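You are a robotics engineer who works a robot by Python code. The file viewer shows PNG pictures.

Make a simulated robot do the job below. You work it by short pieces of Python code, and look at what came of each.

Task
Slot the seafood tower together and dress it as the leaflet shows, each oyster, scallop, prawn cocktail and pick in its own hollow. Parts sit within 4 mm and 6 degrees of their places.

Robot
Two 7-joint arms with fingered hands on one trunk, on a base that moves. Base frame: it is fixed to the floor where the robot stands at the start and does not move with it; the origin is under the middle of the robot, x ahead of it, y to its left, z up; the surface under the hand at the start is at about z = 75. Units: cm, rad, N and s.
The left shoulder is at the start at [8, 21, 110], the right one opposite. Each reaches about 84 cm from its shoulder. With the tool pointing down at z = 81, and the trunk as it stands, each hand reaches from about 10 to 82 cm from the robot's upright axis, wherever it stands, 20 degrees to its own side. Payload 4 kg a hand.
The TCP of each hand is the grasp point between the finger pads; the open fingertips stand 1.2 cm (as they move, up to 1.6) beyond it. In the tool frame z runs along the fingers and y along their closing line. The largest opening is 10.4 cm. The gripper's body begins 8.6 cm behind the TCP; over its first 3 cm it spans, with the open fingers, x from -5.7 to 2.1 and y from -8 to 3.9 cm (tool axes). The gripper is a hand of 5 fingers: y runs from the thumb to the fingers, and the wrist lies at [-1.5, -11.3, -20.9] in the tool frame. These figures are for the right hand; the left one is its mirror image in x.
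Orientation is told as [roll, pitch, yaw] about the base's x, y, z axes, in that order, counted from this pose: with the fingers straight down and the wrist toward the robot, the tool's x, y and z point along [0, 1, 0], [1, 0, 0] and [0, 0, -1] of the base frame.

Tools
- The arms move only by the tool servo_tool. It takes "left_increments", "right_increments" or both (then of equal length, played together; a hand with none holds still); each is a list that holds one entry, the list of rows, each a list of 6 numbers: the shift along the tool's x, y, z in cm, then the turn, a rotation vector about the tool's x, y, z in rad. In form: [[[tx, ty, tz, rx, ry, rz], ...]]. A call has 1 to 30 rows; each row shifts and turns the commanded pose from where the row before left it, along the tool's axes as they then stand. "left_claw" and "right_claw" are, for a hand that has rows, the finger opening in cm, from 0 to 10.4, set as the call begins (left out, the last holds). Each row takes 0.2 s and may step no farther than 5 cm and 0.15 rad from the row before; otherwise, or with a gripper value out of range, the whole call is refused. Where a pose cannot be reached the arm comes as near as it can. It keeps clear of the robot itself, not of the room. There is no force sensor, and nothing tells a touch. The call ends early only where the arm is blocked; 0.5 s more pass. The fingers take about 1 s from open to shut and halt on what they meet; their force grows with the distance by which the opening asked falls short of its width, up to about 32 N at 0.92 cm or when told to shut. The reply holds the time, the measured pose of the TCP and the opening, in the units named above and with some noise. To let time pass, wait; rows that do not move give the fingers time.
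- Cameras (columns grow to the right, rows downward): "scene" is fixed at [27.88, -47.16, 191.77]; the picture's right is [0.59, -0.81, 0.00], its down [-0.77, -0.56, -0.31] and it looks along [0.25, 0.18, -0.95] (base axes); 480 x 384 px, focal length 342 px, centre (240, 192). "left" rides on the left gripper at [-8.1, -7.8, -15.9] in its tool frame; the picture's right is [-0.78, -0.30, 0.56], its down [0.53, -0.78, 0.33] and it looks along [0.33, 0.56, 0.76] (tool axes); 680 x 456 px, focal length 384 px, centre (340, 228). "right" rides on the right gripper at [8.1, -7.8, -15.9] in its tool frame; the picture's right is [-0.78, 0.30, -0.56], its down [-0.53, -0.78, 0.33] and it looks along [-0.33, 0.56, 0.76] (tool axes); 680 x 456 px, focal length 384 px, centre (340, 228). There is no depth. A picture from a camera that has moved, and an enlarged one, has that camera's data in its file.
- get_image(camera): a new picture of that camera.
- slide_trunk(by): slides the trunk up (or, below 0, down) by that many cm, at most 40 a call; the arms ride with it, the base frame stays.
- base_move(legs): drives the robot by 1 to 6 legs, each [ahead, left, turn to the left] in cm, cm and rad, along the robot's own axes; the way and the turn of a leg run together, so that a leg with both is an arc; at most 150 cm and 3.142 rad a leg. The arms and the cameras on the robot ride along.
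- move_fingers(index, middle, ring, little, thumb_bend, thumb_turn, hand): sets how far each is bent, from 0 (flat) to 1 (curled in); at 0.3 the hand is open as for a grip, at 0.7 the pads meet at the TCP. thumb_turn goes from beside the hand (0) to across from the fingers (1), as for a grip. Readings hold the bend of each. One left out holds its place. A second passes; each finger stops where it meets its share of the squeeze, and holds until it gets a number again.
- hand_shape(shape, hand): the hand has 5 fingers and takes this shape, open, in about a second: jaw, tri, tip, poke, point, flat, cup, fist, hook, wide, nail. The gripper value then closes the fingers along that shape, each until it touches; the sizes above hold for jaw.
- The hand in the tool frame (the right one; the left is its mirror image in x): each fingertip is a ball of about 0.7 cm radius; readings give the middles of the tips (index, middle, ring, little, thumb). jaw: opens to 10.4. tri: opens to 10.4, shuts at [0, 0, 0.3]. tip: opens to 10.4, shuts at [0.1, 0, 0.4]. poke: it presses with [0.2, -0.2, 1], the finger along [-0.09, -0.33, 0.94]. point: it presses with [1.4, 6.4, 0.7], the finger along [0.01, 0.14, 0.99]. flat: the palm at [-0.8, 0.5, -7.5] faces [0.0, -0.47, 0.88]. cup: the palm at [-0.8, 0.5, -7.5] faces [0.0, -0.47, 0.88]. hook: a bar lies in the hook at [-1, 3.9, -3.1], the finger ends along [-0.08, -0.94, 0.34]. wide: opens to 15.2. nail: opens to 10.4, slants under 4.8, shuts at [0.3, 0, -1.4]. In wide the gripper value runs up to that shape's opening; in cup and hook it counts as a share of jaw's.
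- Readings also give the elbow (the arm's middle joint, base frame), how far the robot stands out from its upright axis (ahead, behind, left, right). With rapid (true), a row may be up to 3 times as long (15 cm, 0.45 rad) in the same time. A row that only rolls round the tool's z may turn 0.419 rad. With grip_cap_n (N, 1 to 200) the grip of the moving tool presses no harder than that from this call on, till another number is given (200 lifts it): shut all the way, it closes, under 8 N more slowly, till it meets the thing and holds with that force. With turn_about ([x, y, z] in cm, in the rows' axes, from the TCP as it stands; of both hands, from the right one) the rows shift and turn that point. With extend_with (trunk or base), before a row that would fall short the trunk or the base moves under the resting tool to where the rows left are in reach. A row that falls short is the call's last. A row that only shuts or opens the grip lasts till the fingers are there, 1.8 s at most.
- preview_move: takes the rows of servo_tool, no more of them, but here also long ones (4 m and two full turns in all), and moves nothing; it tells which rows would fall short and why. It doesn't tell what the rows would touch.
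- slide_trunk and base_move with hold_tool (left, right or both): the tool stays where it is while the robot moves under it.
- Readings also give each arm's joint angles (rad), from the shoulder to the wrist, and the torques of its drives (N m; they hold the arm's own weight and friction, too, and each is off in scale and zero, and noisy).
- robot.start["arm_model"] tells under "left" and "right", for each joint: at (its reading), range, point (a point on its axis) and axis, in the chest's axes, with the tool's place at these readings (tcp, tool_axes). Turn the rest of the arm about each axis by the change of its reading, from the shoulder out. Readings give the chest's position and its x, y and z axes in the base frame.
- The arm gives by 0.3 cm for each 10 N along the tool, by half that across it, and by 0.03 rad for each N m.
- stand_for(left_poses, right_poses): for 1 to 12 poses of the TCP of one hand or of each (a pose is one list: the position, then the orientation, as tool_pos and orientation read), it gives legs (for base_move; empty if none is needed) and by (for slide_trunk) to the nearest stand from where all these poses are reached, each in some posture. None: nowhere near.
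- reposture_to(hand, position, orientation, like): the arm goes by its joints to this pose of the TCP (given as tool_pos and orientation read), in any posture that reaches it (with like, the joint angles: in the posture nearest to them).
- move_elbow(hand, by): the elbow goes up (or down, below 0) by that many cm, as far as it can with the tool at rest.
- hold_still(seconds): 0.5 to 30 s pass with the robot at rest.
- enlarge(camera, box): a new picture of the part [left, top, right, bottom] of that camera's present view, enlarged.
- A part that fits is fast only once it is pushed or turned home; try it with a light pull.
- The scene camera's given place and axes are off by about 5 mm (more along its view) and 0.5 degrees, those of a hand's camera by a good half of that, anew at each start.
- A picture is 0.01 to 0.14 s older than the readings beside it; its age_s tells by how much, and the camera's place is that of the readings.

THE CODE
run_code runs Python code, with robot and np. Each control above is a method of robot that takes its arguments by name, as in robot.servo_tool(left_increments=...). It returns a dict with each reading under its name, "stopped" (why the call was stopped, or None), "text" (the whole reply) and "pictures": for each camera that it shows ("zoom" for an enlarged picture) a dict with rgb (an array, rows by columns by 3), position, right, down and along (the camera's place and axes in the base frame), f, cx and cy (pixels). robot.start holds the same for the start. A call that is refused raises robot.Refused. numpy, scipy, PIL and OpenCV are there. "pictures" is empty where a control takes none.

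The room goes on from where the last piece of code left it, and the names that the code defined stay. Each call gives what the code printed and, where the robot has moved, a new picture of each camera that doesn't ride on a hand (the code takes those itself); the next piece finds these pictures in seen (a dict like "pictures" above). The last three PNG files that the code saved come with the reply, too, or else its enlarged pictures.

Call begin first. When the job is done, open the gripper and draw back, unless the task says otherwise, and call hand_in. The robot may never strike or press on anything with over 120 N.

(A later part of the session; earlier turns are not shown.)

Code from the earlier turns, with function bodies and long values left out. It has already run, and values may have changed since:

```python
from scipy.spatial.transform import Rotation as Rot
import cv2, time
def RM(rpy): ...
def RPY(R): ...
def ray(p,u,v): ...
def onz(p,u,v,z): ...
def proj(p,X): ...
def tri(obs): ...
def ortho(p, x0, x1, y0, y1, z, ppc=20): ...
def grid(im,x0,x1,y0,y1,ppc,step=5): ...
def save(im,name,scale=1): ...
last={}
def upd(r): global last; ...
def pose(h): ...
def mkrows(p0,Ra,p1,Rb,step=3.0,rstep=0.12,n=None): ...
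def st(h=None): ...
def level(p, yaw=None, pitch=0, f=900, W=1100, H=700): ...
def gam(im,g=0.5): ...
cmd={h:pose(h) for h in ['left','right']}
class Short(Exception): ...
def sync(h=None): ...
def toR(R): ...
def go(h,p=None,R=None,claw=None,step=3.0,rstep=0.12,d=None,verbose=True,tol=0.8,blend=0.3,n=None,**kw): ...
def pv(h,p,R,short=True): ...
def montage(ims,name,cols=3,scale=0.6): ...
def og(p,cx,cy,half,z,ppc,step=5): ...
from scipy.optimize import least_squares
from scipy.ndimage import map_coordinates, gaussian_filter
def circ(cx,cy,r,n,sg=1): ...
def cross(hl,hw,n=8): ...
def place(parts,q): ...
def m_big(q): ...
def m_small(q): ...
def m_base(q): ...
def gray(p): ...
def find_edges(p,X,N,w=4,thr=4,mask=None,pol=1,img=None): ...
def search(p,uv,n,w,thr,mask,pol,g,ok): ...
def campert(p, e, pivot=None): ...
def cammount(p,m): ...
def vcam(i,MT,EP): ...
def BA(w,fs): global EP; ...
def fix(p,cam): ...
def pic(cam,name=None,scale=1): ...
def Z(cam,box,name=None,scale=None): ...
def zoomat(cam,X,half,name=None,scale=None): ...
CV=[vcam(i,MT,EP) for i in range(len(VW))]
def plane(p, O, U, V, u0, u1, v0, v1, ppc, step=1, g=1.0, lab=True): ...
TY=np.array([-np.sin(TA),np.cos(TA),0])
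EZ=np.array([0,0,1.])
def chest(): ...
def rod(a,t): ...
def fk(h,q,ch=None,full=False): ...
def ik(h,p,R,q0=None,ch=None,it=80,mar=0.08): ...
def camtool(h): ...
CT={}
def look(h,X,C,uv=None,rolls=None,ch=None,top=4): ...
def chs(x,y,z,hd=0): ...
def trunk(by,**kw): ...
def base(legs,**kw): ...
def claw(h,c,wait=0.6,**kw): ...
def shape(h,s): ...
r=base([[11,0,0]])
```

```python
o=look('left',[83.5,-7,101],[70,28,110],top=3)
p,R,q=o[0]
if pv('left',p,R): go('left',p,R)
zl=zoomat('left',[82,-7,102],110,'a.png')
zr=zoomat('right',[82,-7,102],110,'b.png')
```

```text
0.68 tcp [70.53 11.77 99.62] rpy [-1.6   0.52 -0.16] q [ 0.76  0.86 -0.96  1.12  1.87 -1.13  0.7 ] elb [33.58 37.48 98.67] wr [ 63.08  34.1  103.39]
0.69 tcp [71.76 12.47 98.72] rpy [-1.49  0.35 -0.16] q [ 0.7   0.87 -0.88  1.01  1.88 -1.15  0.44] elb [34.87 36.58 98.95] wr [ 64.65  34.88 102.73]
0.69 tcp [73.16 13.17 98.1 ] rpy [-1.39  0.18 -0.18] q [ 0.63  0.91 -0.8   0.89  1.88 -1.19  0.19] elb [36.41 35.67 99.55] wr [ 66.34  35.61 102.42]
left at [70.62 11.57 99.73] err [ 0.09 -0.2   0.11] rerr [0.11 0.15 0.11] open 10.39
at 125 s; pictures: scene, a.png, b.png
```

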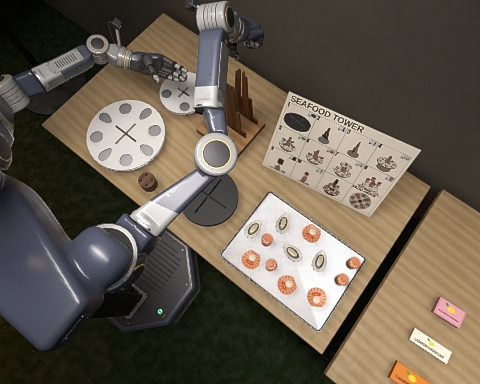

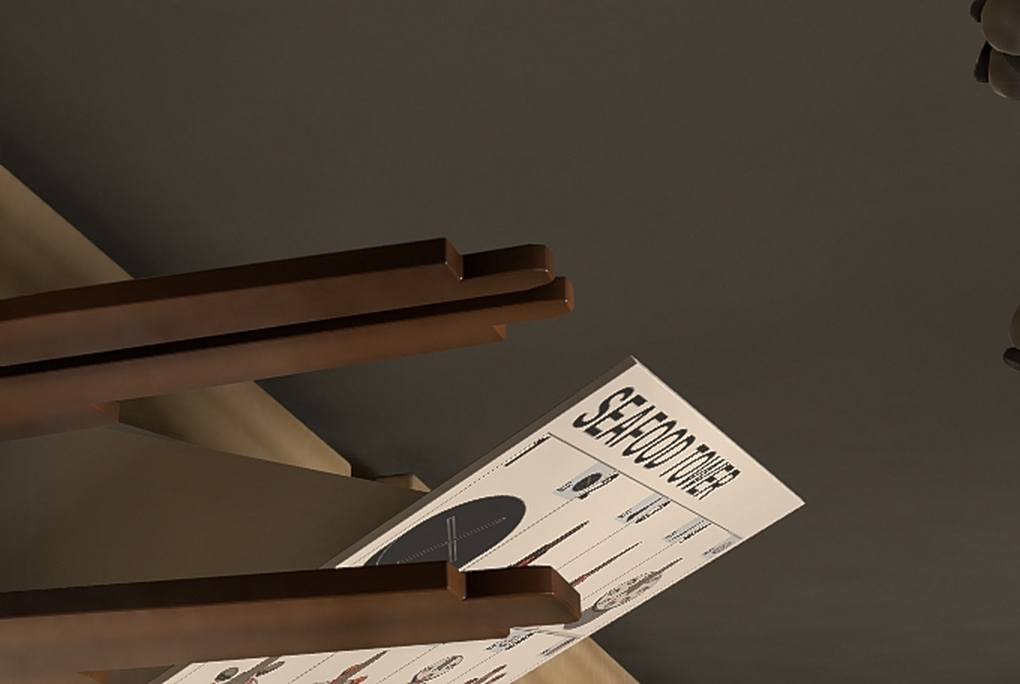

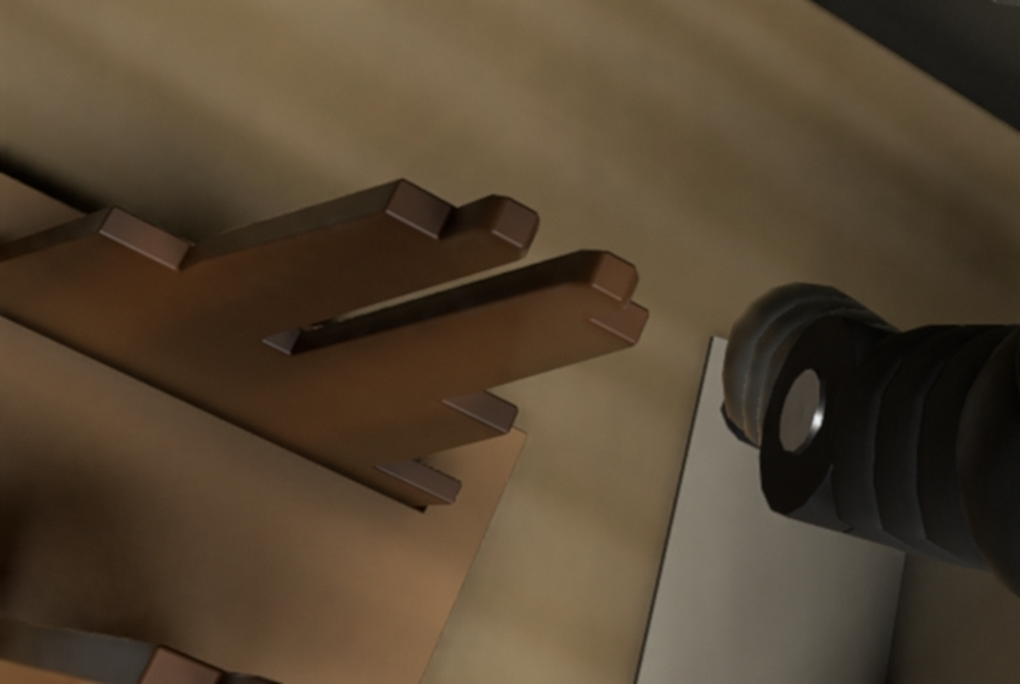

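```python
def T(*a,s=1.5):
    X,e=tri([(p,u/s,v/s) for p,u,v in a]); print(np.round(X,2),np.round(e,3)); return X
a1=T((zl,447,253),(zr,386,211));a2=T((zl,445,239),(zr,403,180));a3=T((zl,505,337),(zr,637,344))
a4=T((zl,462,278),(zr,438,237))
b1=T((zl,447,562),(zr,160,647))
cA=(a1+a3)/2; print(cA)
O=np.array([cA[0],cA[1],0])
montage([plane(p,O,-TY,EZ,-8,8,76,105,28,1,0.6) for p in [zr,CV[6],pic('left')]],'a.png',3,1)
```

```text
[ 83.11  -4.75 101.4 ] [0.06 0.06]
[ 83.53  -4.82 101.35] [0.04 0.04]
[ 82.86  -9.09 101.39] [0.01 0.01]
[ 82.99  -5.61 101.45] [0.04 0.04]
[ 77.13  -4.53 101.36] [0.04 0.04]
[ 82.99  -6.92 101.39]
at 125 s; pictures: a.png
```

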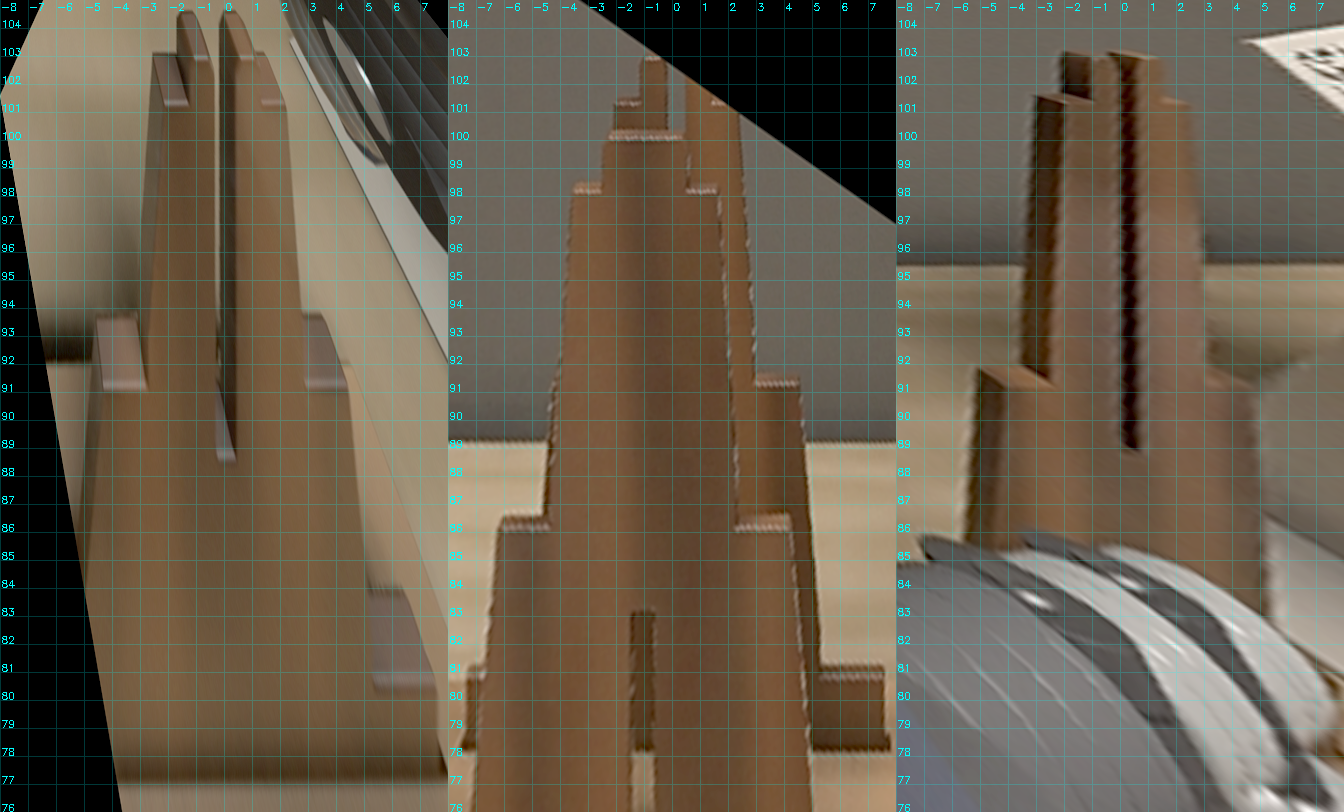

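```python
go('right',[83.28,-6.93,106],[0,0,-0.044],claw=3)
go('right',[83.28,-6.93,100.6],[0,0,-0.044],step=1.5)
upd(robot.hold_still(seconds=0.5)); st('right'); print(last['right_fingertips'])
zl=zoomat('left',[83,-7,102],110,'a.png')
zr=zoomat('right',[83,-7,101],130,'b.png')
```

```text
right at [ 83.34  -6.9  106.1 ] err [0.06 0.03 0.1 ] rerr [-0.23  0.07  0.11] open 2.89
right at [ 83.43  -6.75 100.44] err [ 0.15  0.18 -0.16] rerr [-0.23  0.07  0.11] open 2.97
right pos [83.43, -6.75, 100.44] rpy [-0.004, 0.001, -0.042] open 2.97 q [0.115, 1.494, -1.304, 0.745, 0.916, -1.18, 0.702] elb [48.05, -26.5, 117.6]
[[0.81, 2.21, 0.36], [-0.81, 2.13, 0.45], [-2.51, -0.73, -5.55], [-3.6, -0.81, -6.19], [-0.04, -2.36, 0.34]]
at 128 s; pictures: scene, a.png, b.png
```

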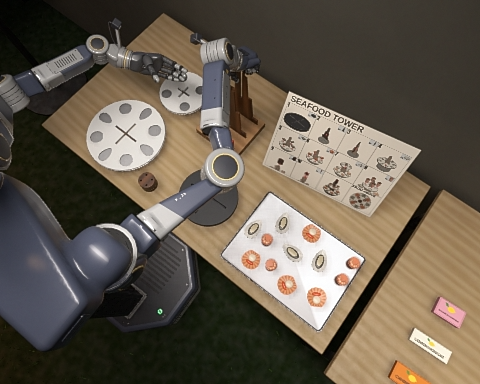

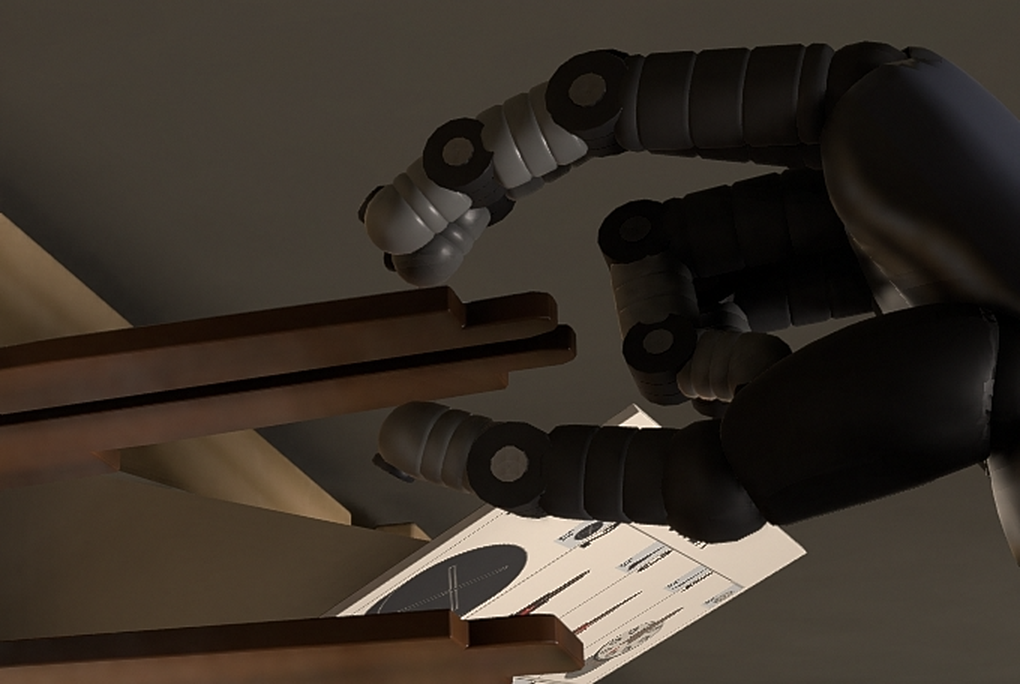

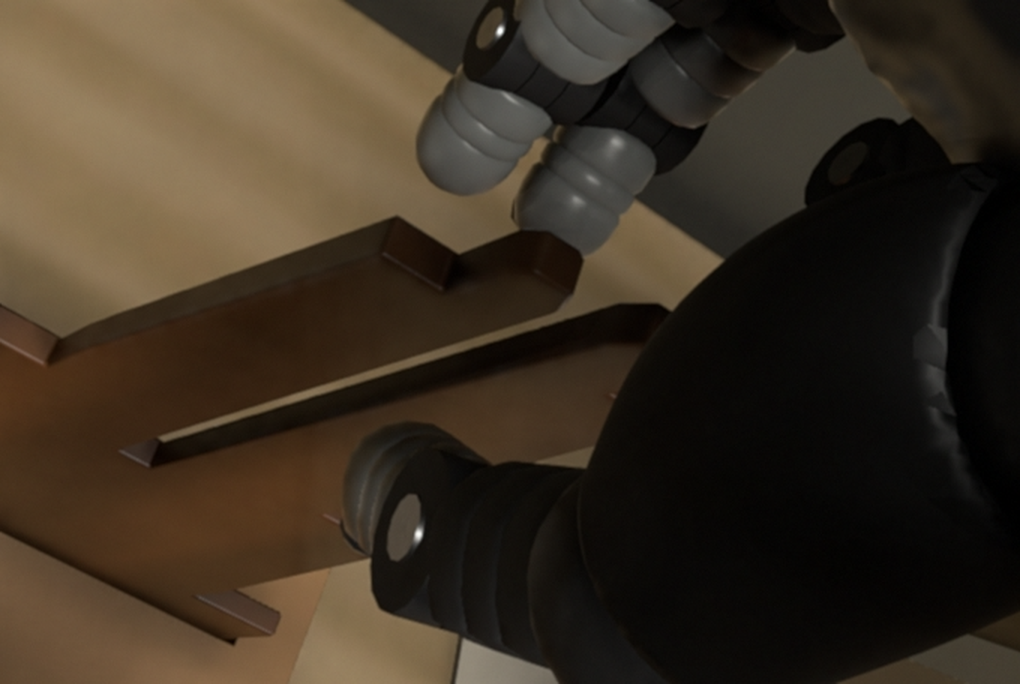

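```python
def intool(p):
    # camera data in its own tool frame
    h=p['cam'];q=dict(p); q['position'],q['right'],q['down'],q['along']=CT[h]; return q
zt=intool(zr)
for u,v in [(380,253),(399,217),(443,290),(461,254)]: print(onz(zt,u/1.5,v/1.5,-(101.38-100.55)))
a1=T((zl,448,302),(zr,380,253));a2=T((zl,447,287),(zr,399,217))
T((zl,395,220),(zr,468,145));T((zl,408,432),(zr,400,480))
```

```text
[ 1.91 -0.3  -0.83]
[ 1.85  0.22 -0.83]
[ 1.   -0.28 -0.83]
[ 0.94  0.25 -0.83]
[ 83.11  -4.82 101.33] [0.08 0.08]
[ 83.54  -4.92 101.31] [0.01 0.01]
[85.66 -6.11 99.96] [0. 0.]
[ 81.24  -6.63 100.02] [0.04 0.04]
at 128 s; pictures: none, as the robot has not moved
```

```python
go('right',d=[0,-0.22,0])
claw('right',1.2)
claw('right',0,grip_cap_n=25)
go('right',d=[0,0,1.0],step=0.5)
print(last['right_opening'],last['right_fingertips'])
zl=zoomat('left',[83,-7,102],110,'a.png')
zr=zoomat('right',[83,-7,101],130,'b.png')
```

```text
right at [ 83.36  -7.03 100.3 ] err [ 0.03  0.07 -0.25] rerr [-0.15  0.16  0.08] open 2.97
right open 0.87 [0.68, 0.68, 0.99, 1.0, 0.66, 1.0] [[0.81, 0.98, 0.42], [-0.86, 1.1, 0.3], [-2.49, -0.56, -6.06], [-3.62, -0.7, -6.76], [-0.05, -1.08, 0.24]]
right open 0.17 [0.7, 0.7, 1.0, 1.0, 0.69, 1.0] [[0.92, 0.68, 0.32], [-1.09, 0.72, 0.33], [-2.5, -0.72, -6.43], [-3.62, -0.9, -6.89], [0.02, -0.67, 0.22]]
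right at [ 83.31  -7.2  101.37] err [-0.02 -0.1  -0.18] rerr [-0.1  -0.01  0.25] open 0.17
0.17 [[0.92, 0.68, 0.32], [-1.09, 0.72, 0.33], [-2.51, -0.33, -6.56], [-3.69, -0.55, -7.07], [0.02, -0.67, 0.22]]
at 133 s; pictures: scene, a.png, b.png
```

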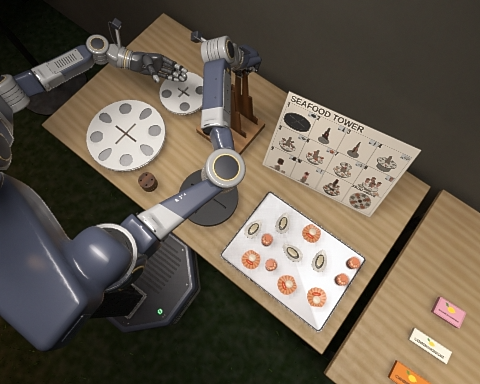

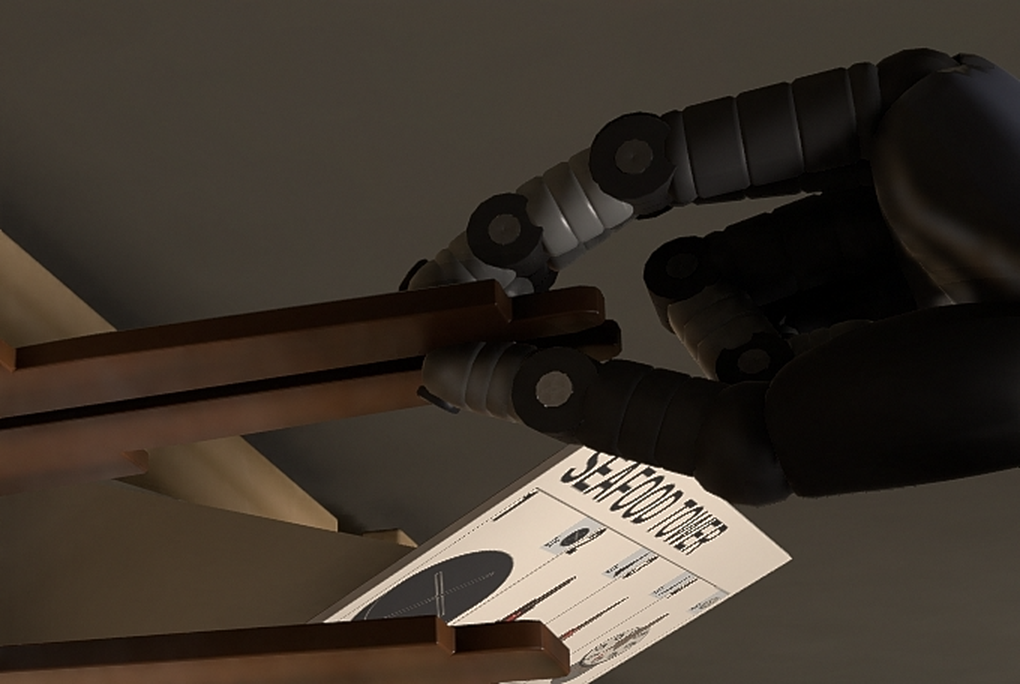

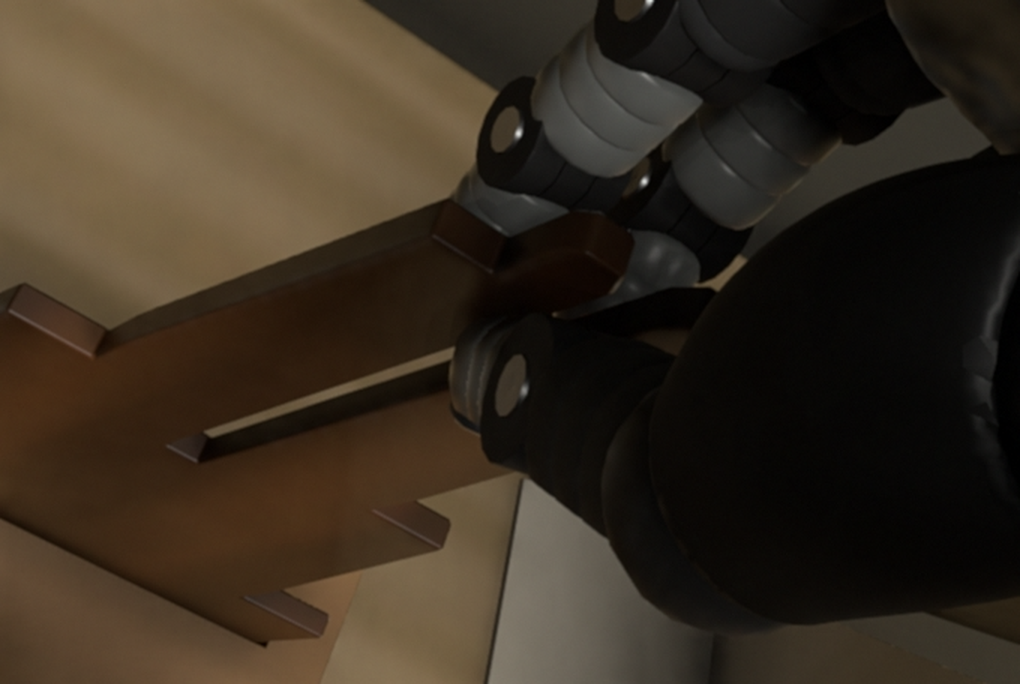

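```python
go('right',d=[0,0,2.5],step=0.5)
go('right',d=[0,0,3],step=1)
pl=pic('left','a.png',1.5)
zr=zoomat('right',[83,-7,106],130,'b.png')
```

```text
right at [ 83.38  -7.08 103.88] err [ 0.05  0.02 -0.17] rerr [-0.1  -0.01  0.25] open 0.34
right at [ 83.19  -7.15 107.15] err [-0.14 -0.05  0.1 ] rerr [0.02 0.1  0.08] open 0.03
at 136 s; pictures: scene, a.png, b.png
```

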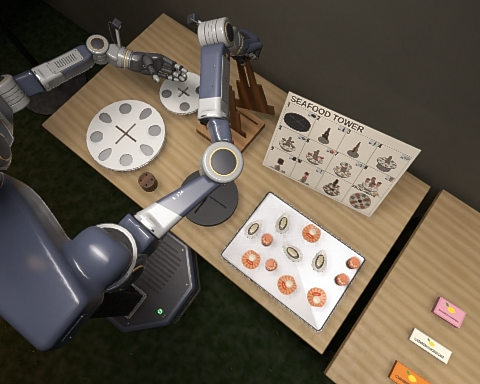

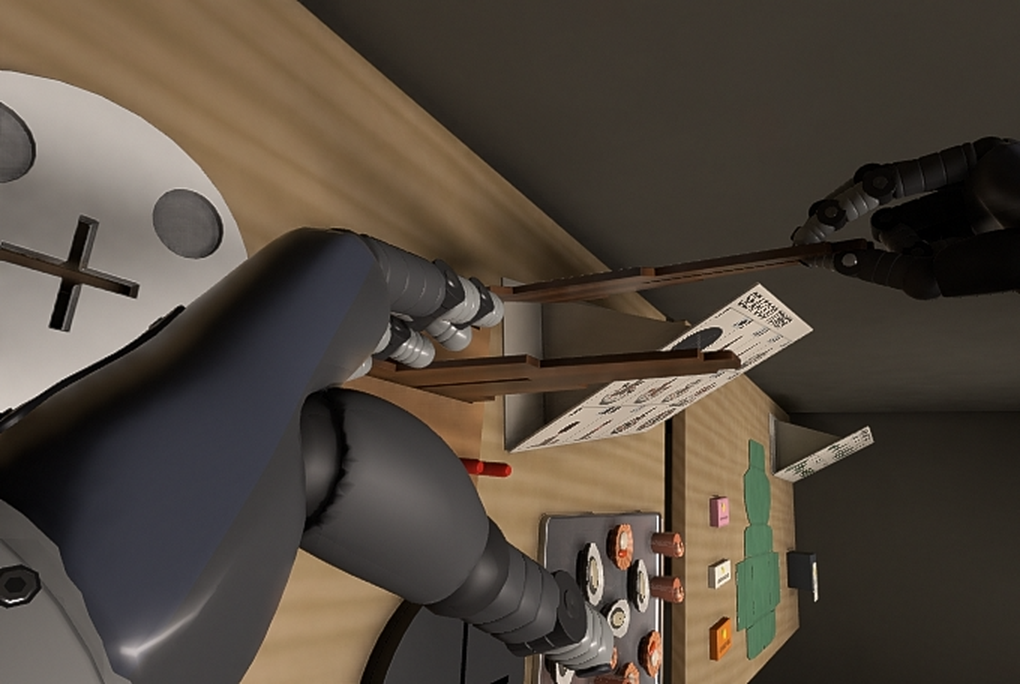

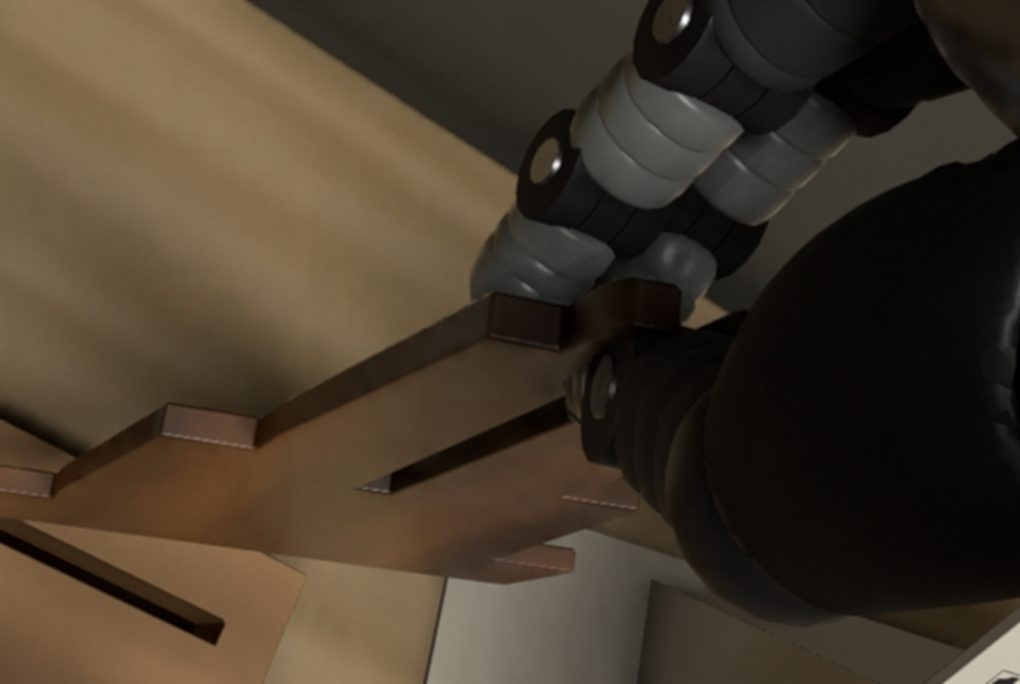

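```python
print(last['right_bend'],last['right_fingertips'])
r=upd(robot.hold_still(seconds=2)); print(r['right_opening'],r['right_bend'],r['right_fingertips'])
zr=zoomat('right',[83,-7,106],130,'b.png')
zl=zoomat('left',[83,-7,107],60,'a.png')
```

```text
[0.72, 0.71, 1.0, 1.0, 0.7, 1.0] [[0.62, 0.09, 0.2], [-0.89, 0.49, 0.26], [-2.51, -0.33, -6.56], [-3.69, -0.55, -7.07], [-0.86, -0.18, -0.05]]
0.03 [0.72, 0.71, 1.0, 1.0, 0.7, 1.0] [[0.69, 0.03, 0.13], [-0.98, 0.53, 0.38], [-2.51, -0.33, -6.56], [-3.69, -0.55, -7.07], [-0.72, -0.29, -0.07]]
at 138 s; pictures: scene, b.png, a.png
```

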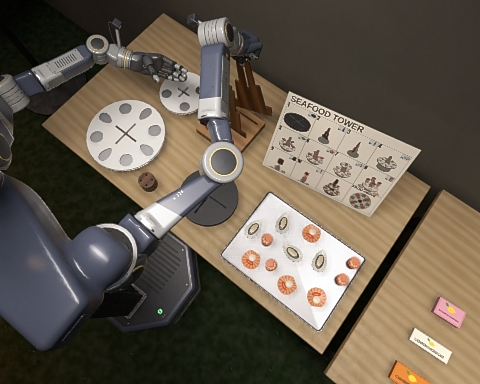

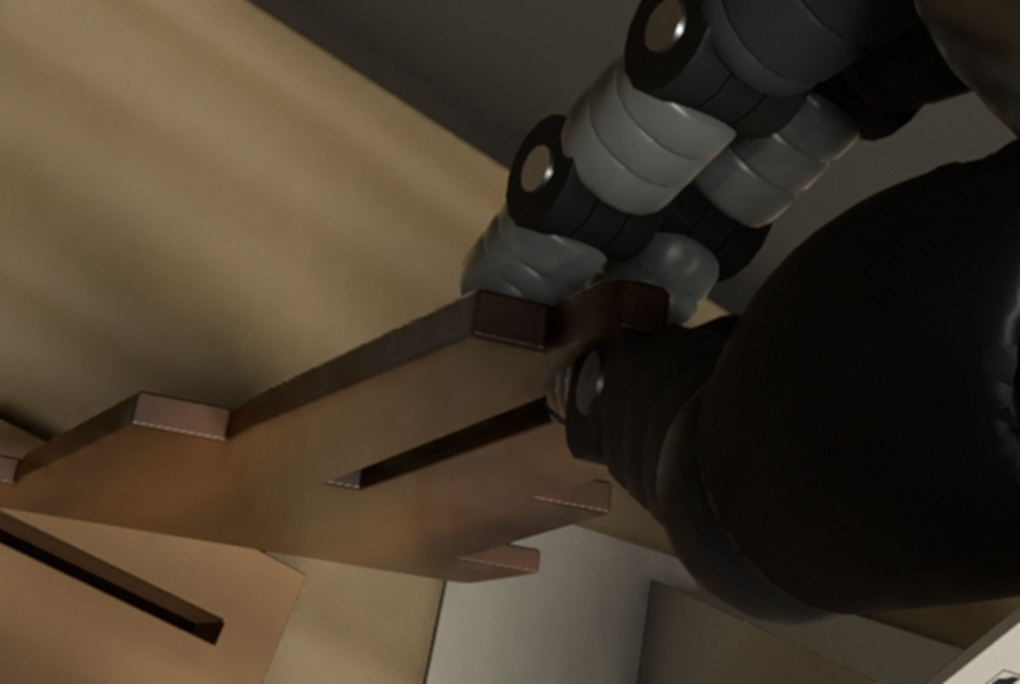

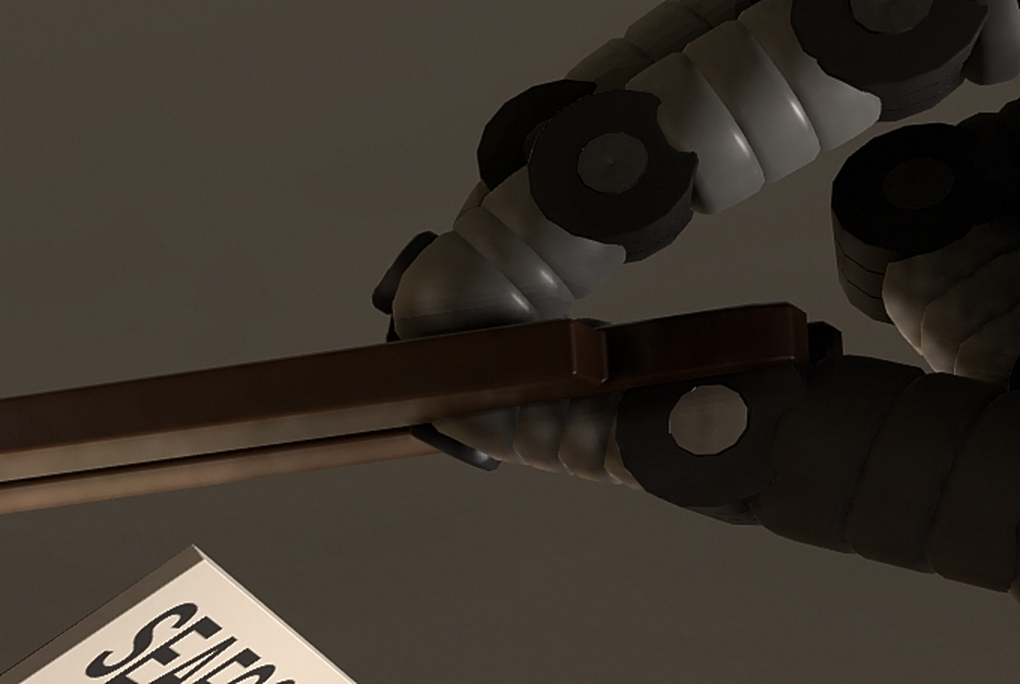

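```python
for c in [16,10]:
    claw('right',0,wait=1,grip_cap_n=c)
zr=zoomat('right',[83,-7,106],130,'b.png')
zl=zoomat('left',[83,-7,107],60,'a.png')
```

```text
right open 0.03 [0.72, 0.71, 1.0, 1.0, 0.72, 1.0] [[0.78, 0.16, 0.21], [-0.96, 0.47, 0.33], [-2.51, -0.33, -6.56], [-3.69, -0.55, -7.07], [-0.41, -0.25, 0.08]]
right open 0.03 [0.72, 0.71, 1.0, 1.0, 0.71, 1.0] [[0.77, 0.15, 0.21], [-0.85, 0.53, 0.37], [-2.51, -0.33, -6.56], [-3.69, -0.55, -7.07], [-0.44, -0.39, 0.14]]
at 141 s; pictures: scene, b.png, a.png
```

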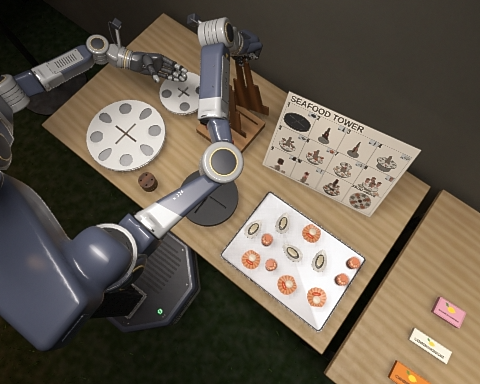

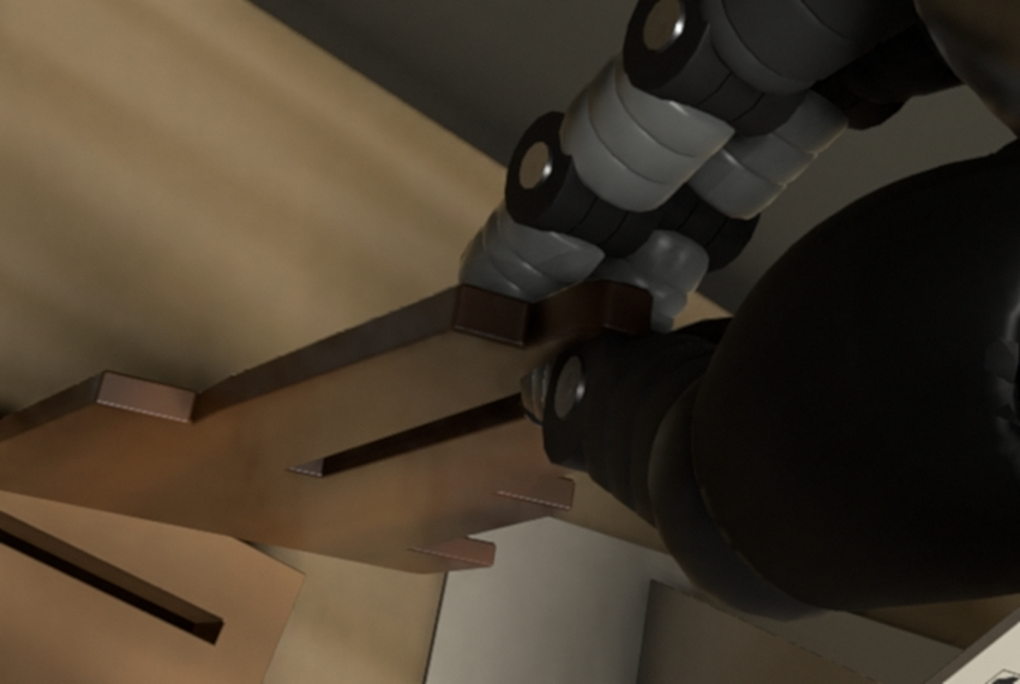

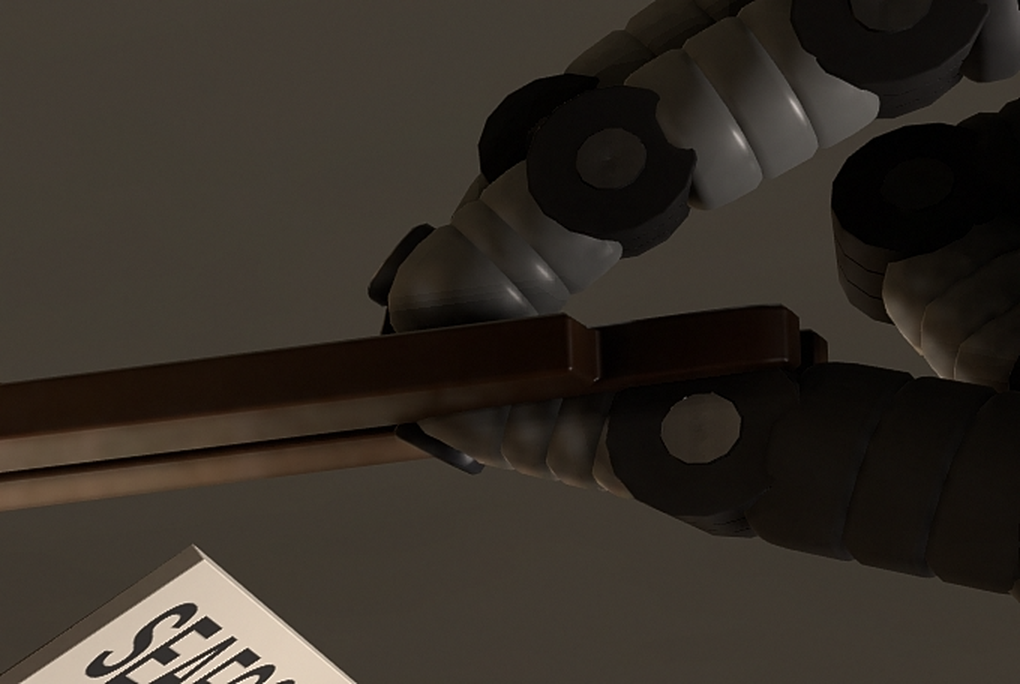

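```python
trunk(22)
go('right',d=[0,0,3],step=1.5)
o=look('left',[83,-7,117],[58,25,120],top=3)
p,R,q=o[0]
if pv('left',p,R): go('left',p,R)
pl=pic('left','a.png',1.5); pr=pic('right','b.png',1.5)
st('right');print(last['right_fingertips'])
```

```text
trunk [11.32, 0.18, 141.68] [-79.5, 4.5]
right at [ 83.33  -7.12 132.01] err [-0.11  0.05  0.  ] rerr [-0.    0.   -0.17] open 0.03
0.68 tcp [ 65.14   9.33 111.34] rpy [-1.64  0.27  0.09] q [ 1.08  0.33 -1.15  1.32  1.83 -0.82  0.21] elb [ 21.59  30.03 112.95] wr [ 51.6   28.96 111.51]
0.68 tcp [ 64.09   8.42 112.28] rpy [-1.76  0.44  0.06] q [ 1.2   0.31 -1.3   1.4   1.78 -0.79  0.46] elb [ 20.29  30.07 112.88] wr [ 50.27  27.85 112.2 ]
0.69 tcp [ 66.33  10.33 110.69] rpy [-1.53  0.1   0.1 ] q [ 0.96  0.36 -1.01  1.24  1.86 -0.85 -0.03] elb [ 23.03  30.12 113.15] wr [ 53.03  30.11 111.17]
left at [ 64.75   9.46 111.5 ] err [-0.39  0.13  0.16] rerr [-0.03 -0.06  0.09] open 10.39
right pos [83.2, -7.23, 132.11] rpy [-0.002, 0.003, -0.042] open 0.03 q [0.084, 1.669, -1.234, 0.67, 0.997, -1.319, 0.607] elb [48.48, -25.25, 144.24]
[[0.77, 0.15, 0.21], [-0.85, 0.64, 0.3], [-2.51, -0.33, -6.56], [-3.69, -0.55, -7.07], [-0.42, -0.4, 0.17]]
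at 147 s; pictures: scene, a.png, b.png
```

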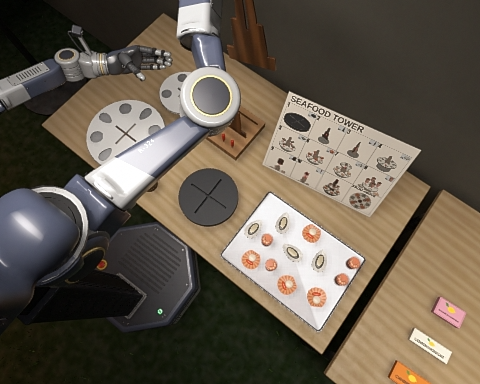

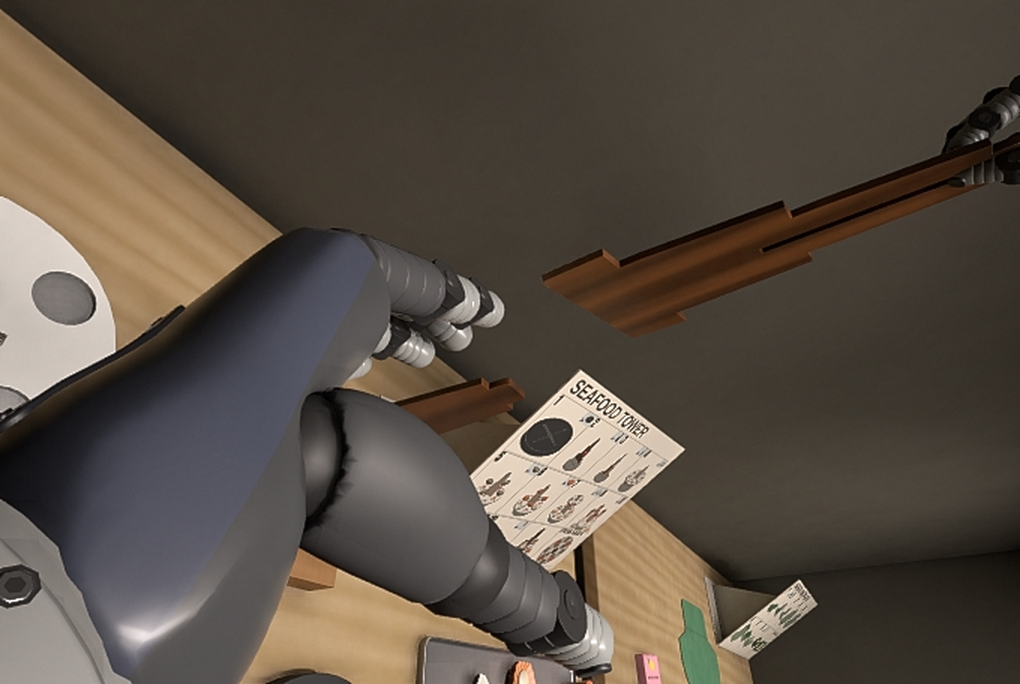

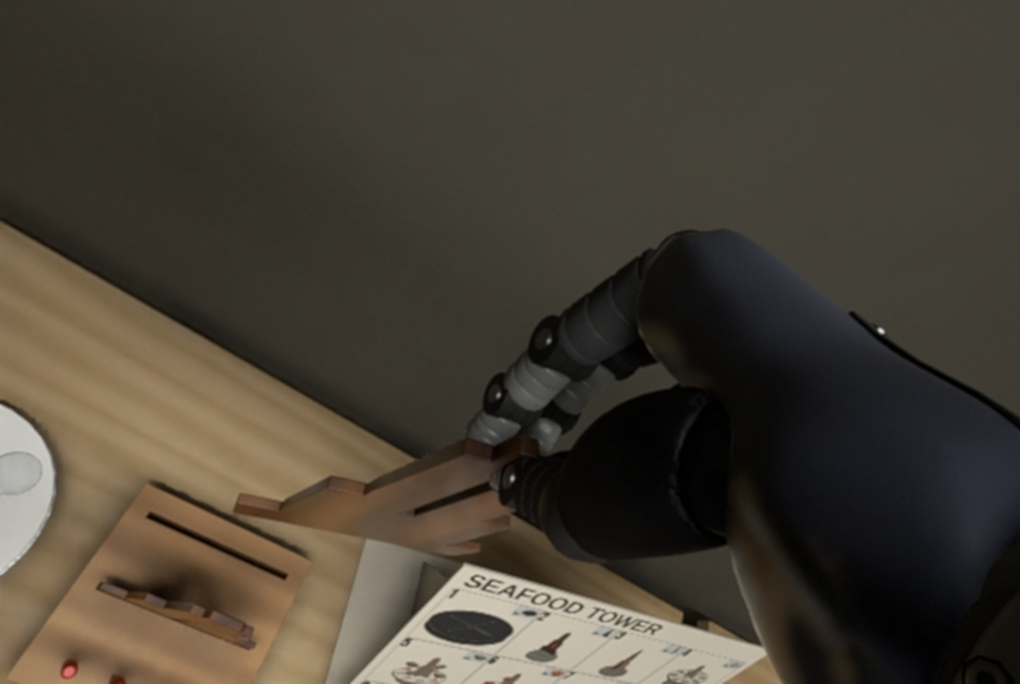

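```python
FD=dict(t=0.28,w0=7.48,z0=-4.0,w1=5.2,w2=4.35,z2=10.55,w3=2.8,w4=2.17,z3=20.58,w5=1.28,w6=1.22,z4=22.15,s=0.35,zs=8.1)
def finprof(kind,D=None):
    D=D or FD
    half=[(D['w0'],D['z0']),(D['w0'],0),(D['w1'],0),(D['w2'],D['z2']),(D['w3'],D['z2']),(D['w4'],D['z3']),(D['w5'],D['z3']),(D['w6'],D['z4'])]
    if kind=='A': half=half+[(0.55,D['z4']),(D['s'],D['z4']-0.8),(D['s'],D['zs'])]
    else: half=[(D['s'],D['zs']+0.1),(D['s'],D['z0']+0.8),(0.55,D['z0'])]+half
    return np.array(half+[(-a,b) for a,b in half[::-1]])
def finedges(kind,D=None,ds=0.5):
    D=D or FD; P=finprof(kind,D); P0=finprof(kind); X=[];Tn=[];N1=[];N2=[]
    for i in range(len(P)):
        a,b=P[i],P[(i+1)%len(P)];L=np.linalg.norm(P0[(i+1)%len(P)]-P0[i]); t=(b-a)/np.linalg.norm(b-a); n=np.array([0,t[1],-t[0]])
        k=int(L/ds)
        for f in (np.arange(k)+.5)/max(k,1):
            for s in (1,-1):
                X.append([s*D['t'],*(a+(b-a)*f)]);Tn.append([0,*t]);N1.append([s,0,0]);N2.append(n)
    return [np.array(v,float) for v in (X,Tn,N1,N2)]
def P6(x): return np.array(x[:3]),Rot.from_rotvec(x[3:6]).as_matrix()
def colsearch(p,uv,n,w,thr):
    if 'c' not in p: p['c']=gaussian_filter(np.sqrt(p['rgb'].astype(float)*255),(0.7,0.7,0))
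    g=p['c'];H,W=g.shape[:2]; s=np.arange(-w-1,w+1.01,0.25)
    Q=uv[:,None,:]+s[None,:,None]*n[:,None,:]; tt=np.stack([n[:,1],-n[:,0]],1)[:,None,:]
    I=np.stack([sum(map_coordinates(g[...,c],[(Q+k*tt)[...,1]-.5,(Q+k*tt)[...,0]-.5],order=1,mode='nearest') for k in (-1.5,0,1.5))/3 for c in range(3)],-1)
    dI=I[:,4:]-I[:,:-4]; D=np.linalg.norm(dI-0.6*dI.mean(-1,keepdims=True),axis=-1); sd=s[2:-2]
    j=(D*np.exp(-0.5*(sd/(1.0*w))**2)).argmax(1);ar=np.arange(len(j))
    ok=(j>1)&(j<len(sd)-2)&(D[ar,j]>thr)&(uv[:,0]>w+2)&(uv[:,0]<W-w-2)&(uv[:,1]>w+2)&(uv[:,1]<H-w-2)
    j=np.clip(j,2,len(sd)-3); a,b,c=D[ar,j-2],D[ar,j],D[ar,j+2]
    off=sd[j]+0.5*np.clip(0.5*(a-c)/np.minimum(a-2*b+c,-1e-6),-1,1)
    return ok,uv+off[:,None]*n
def fitfin(kind,x,views,ws=(6,4,3,2),free=(),zr=(-9,19),prior=None,verbose=True):
    x=np.r_[x[:6],[FD[k] for k in free]]; xp=x.copy()
    def geo(x):
        D=dict(FD);D.update(zip(free,x[6:])); X,Tn,N1,N2=finedges(kind,D) if free else G0; t,R=P6(x); return X@R.T+t,Tn@R.T,N1@R.T,N2@R.T,X
    G0=finedges(kind)
    for w in ws:
        X,Tn,N1,N2,Xl=geo(x);obs=[]
        for p in views:
            V=p['position']-X; f1=(V*N1).sum(1)>0; f2=(V*N2).sum(1)>0
            sel=np.where((f1!=f2)&(Xl[:,2]>zr[0])&(Xl[:,2]<zr[1])&(np.abs(Xl[:,1])>0.6))[0]
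            uv=proj(p,X[sel]);t=proj(p,X[sel]+.01*Tn[sel])-uv;n=np.stack([t[:,1],-t[:,0]],1);n/=np.linalg.norm(n,axis=1)[:,None]
            k=np.sqrt(p['f']/384)
            ok,e=colsearch(p,uv,n,w*k,2.0); obs.append((p,sel[ok],e[ok],n[ok],k))
        def res(x):
            X=geo(x)[0]; r=np.concatenate([((proj(p,X[i])-e)*n).sum(1)/k for p,i,e,n,k in obs])
            pr=(x-xp)/np.r_[[1,1,1,.1,.1,.1] if prior is None else prior,[.3]*len(free)]*0.3
            return np.r_[r,pr]
        s=least_squares(res,x,loss='cauchy',f_scale=max(0.4,w/5),x_scale=np.r_[[1]*3,[.05]*3,[1]*len(free)]); x=s.x
    if verbose: print('fin',np.round(x[:3],2),'rot deg',np.round(np.degrees(Rot.from_rotvec(x[3:6]).as_euler('xyz')),2),dict(zip(free,np.round(x[6:],3))),[len(o[1]) for o in obs],'med',np.median(np.abs(s.fun)).round(2))
    return x
def drawfin(p,kind,x,im=None,scale=1.5,col=(0,255,0)):
    if im is None: im=cv2.resize(gam(p['rgb'],0.7),None,fx=scale,fy=scale,interpolation=cv2.INTER_CUBIC)
    P=finprof(kind);t,R=P6(x)
    for s in (1,-1):
        uv=proj(p,np.c_[np.full(len(P),s*FD['t']),P]@R.T+t)*scale-.5
        cv2.polylines(im,[(uv*16).astype(np.int32)],True,col,1,cv2.LINE_AA,4)
    return im
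def pnp(obs,x0):
    def res(x):
        t,R=P6(x); return np.concatenate([proj(p,R@np.array(X)+t)-np.array([u,v])/1.5 for p,X,u,v in obs])
    s=least_squares(res,x0); print(s.x,s.fun.std()); return s.x
xA=pnp([(pl,[-.28,7.48,0],603,256),(pl,[-.28,-7.48,0],684,320),(pl,[-.28,4.35,10.55],783,207),(pl,[-.28,-4.35,10.55],812,260),(pr,[-.28,7.48,0],235,511),(pr,[-.28,4.35,10.55],328,488),(pr,[-.28,-4.35,10.55],508,530),(pr,[-.28,2.17,20.58],465,455)],[83,-7,112,0,0,0.3])
xA=fitfin('A',xA,[pl,pr],free=('z0',),ws=(8,6,4,3,2))
FD['z0']=xA[6]
xA=fitfin('A',xA,[pl,pr],free=('z0','t','w0','w1','w2','w3','w4'),ws=(3,2))
save(drawfin(pl,'A',xA),'a.png');save(drawfin(pr,'A',xA),'b.png')
```

```text
[ 83.64 -10.06 112.49  -0.12  -0.01   0.19] 0.8735456485375082
fin [ 83.77 -10.01 112.59] rot deg [-7.94 -1.84 10.49] {'z0': np.float64(-5.045)} [128, 119] med 0.3
fin [ 83.64  -9.93 112.59] rot deg [-8.04 -1.75 10.15] {'z0': np.float64(-5.049), 't': np.float64(0.167), 'w0': np.float64(7.405), 'w1': np.float64(5.315), 'w2': np.float64(4.435), 'w3': np.float64(2.933), 'w4': np.float64(2.428)} [134, 125] med 0.21
at 147 s; pictures: a.png, b.png
```

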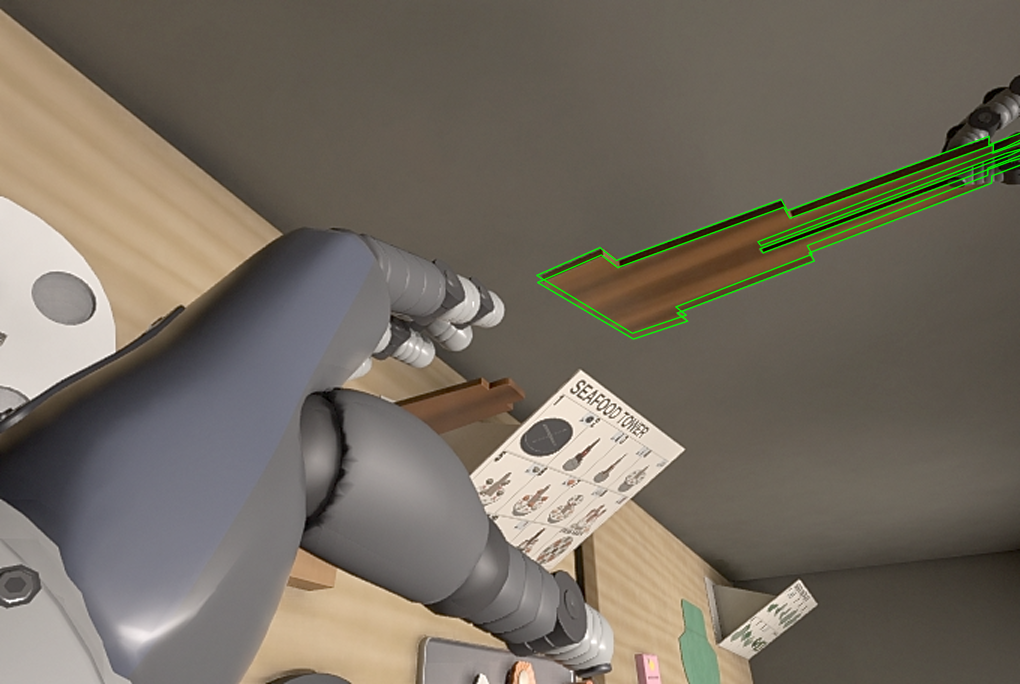

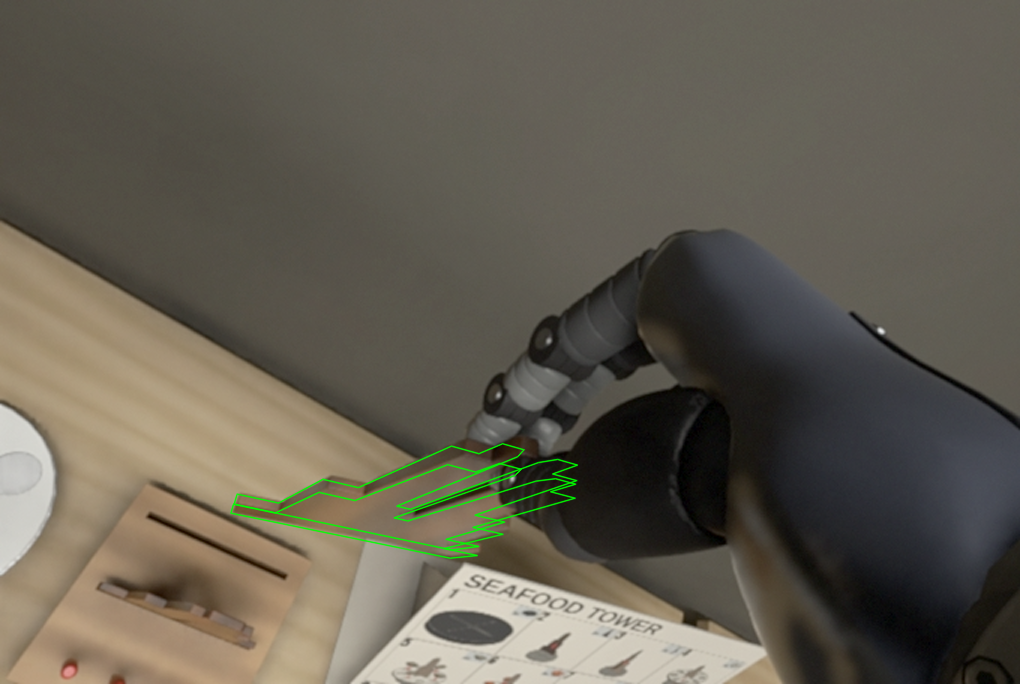

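```python
xA0=np.array([83.64,-10.06,112.49,-0.12,-0.01,0.19])
def rel(h,x):
    t,R=pose(h); p,Q=P6(x); return R.T@(p-t),R.T@Q
def absx(h,g,use=None):
    t,R=pose(h) if use is None else use; return np.r_[t+R@g[0],Rot.from_matrix(R@g[1]).as_rotvec()]
def handfor(g,p,Q):
    R=Q@g[1].T; return np.array(p)-R@g[0],R
gA=rel('right',xA0)
p,R=handfor(gA,[52,-16.5,112.5],np.eye(3)); print(p,RPY(R))
go('left',[52,14,118],step=3)
if pv('right',p,R): go('right',p,R,step=2,rstep=0.03)
st()
```

```text
[ 52.07 -16.01 132.32] [ 0.12  0.03 -0.23]
left at [ 52.    14.01 117.91] err [ 0.    0.01 -0.09] rerr [-0.02 -0.04  0.06] open 10.39
right at [ 52.03 -15.83 132.08] err [-0.04  0.18 -0.24] rerr [ 0.13  0.14 -0.16] open 0.03
left pos [52.02, 13.92, 118.12] rpy [-1.642, 0.27, 0.091] open 10.39 q [1.866, 0.874, -2.136, 1.836, 2.47, -0.56, -0.009] elb [10.19, 42.96, 123.49]
right pos [52.03, -15.83, 132.08] rpy [0.117, 0.032, -0.233] open 0.03 q [0.911, 1.691, -1.101, 2.166, 1.323, -1.731, 1.466] elb [35.88, -45.66, 144.69]
at 154 s; pictures: scene
```

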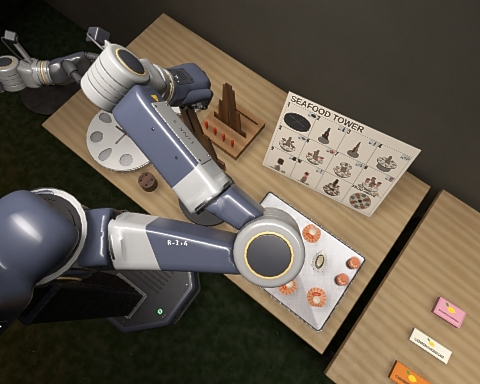

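```python
base([[-8,0,0]])
p,R=handfor(gA,[50.1,-16.5,112.5],np.eye(3))
go('right',p,R,step=2,rstep=0.03)
go('left',[52,14,120])
trunk(-22)
o=look('left',[50,-16.5,84],[42,18,100],uv=(470,150),top=4)
```

```text
base [2.74, -0.14, -0.003] [2.66, 0.11, 142.06]
right at [ 50.64 -15.98 132.28] err [ 0.47  0.03 -0.04] rerr [ 0.11  0.32 -0.04] open 0.03
left at [ 52.11  13.86 119.69] err [ 0.11 -0.14 -0.31] rerr [ 0.04  0.18 -0.07] open 10.39
trunk [3.3, -0.0, 120.17] [-57.5, 26.5]
0.65 tcp [47.13  6.93 85.08] rpy [-0.86 -0.15 -0.56] q [ 1.15  0.67 -1.55  1.45  1.77 -0.99 -0.39] elb [16.85 38.98 96.62] wr [44.88 28.13 95.77]
0.66 tcp [48.82  7.04 85.69] rpy [-0.72 -0.27 -0.67] q [ 1.08  0.69 -1.48  1.42  1.78 -0.99 -0.57] elb [18.34 38.87 96.95] wr [46.37 27.98 96.83]
0.67 tcp [50.39  6.99 86.59] rpy [-0.56 -0.38 -0.8 ] q [ 1.01  0.72 -1.42  1.41  1.8  -1.   -0.74] elb [19.72 38.84 97.4 ] wr [47.63 27.67 98.12]
0.68 tcp [50.98  6.92 87.04] rpy [-0.49 -0.42 -0.86] q [ 0.99  0.73 -1.4   1.4   1.8  -1.   -0.81] elb [20.24 38.82 97.6 ] wr [48.07 27.5  98.72]
at 162 s; pictures: scene
```

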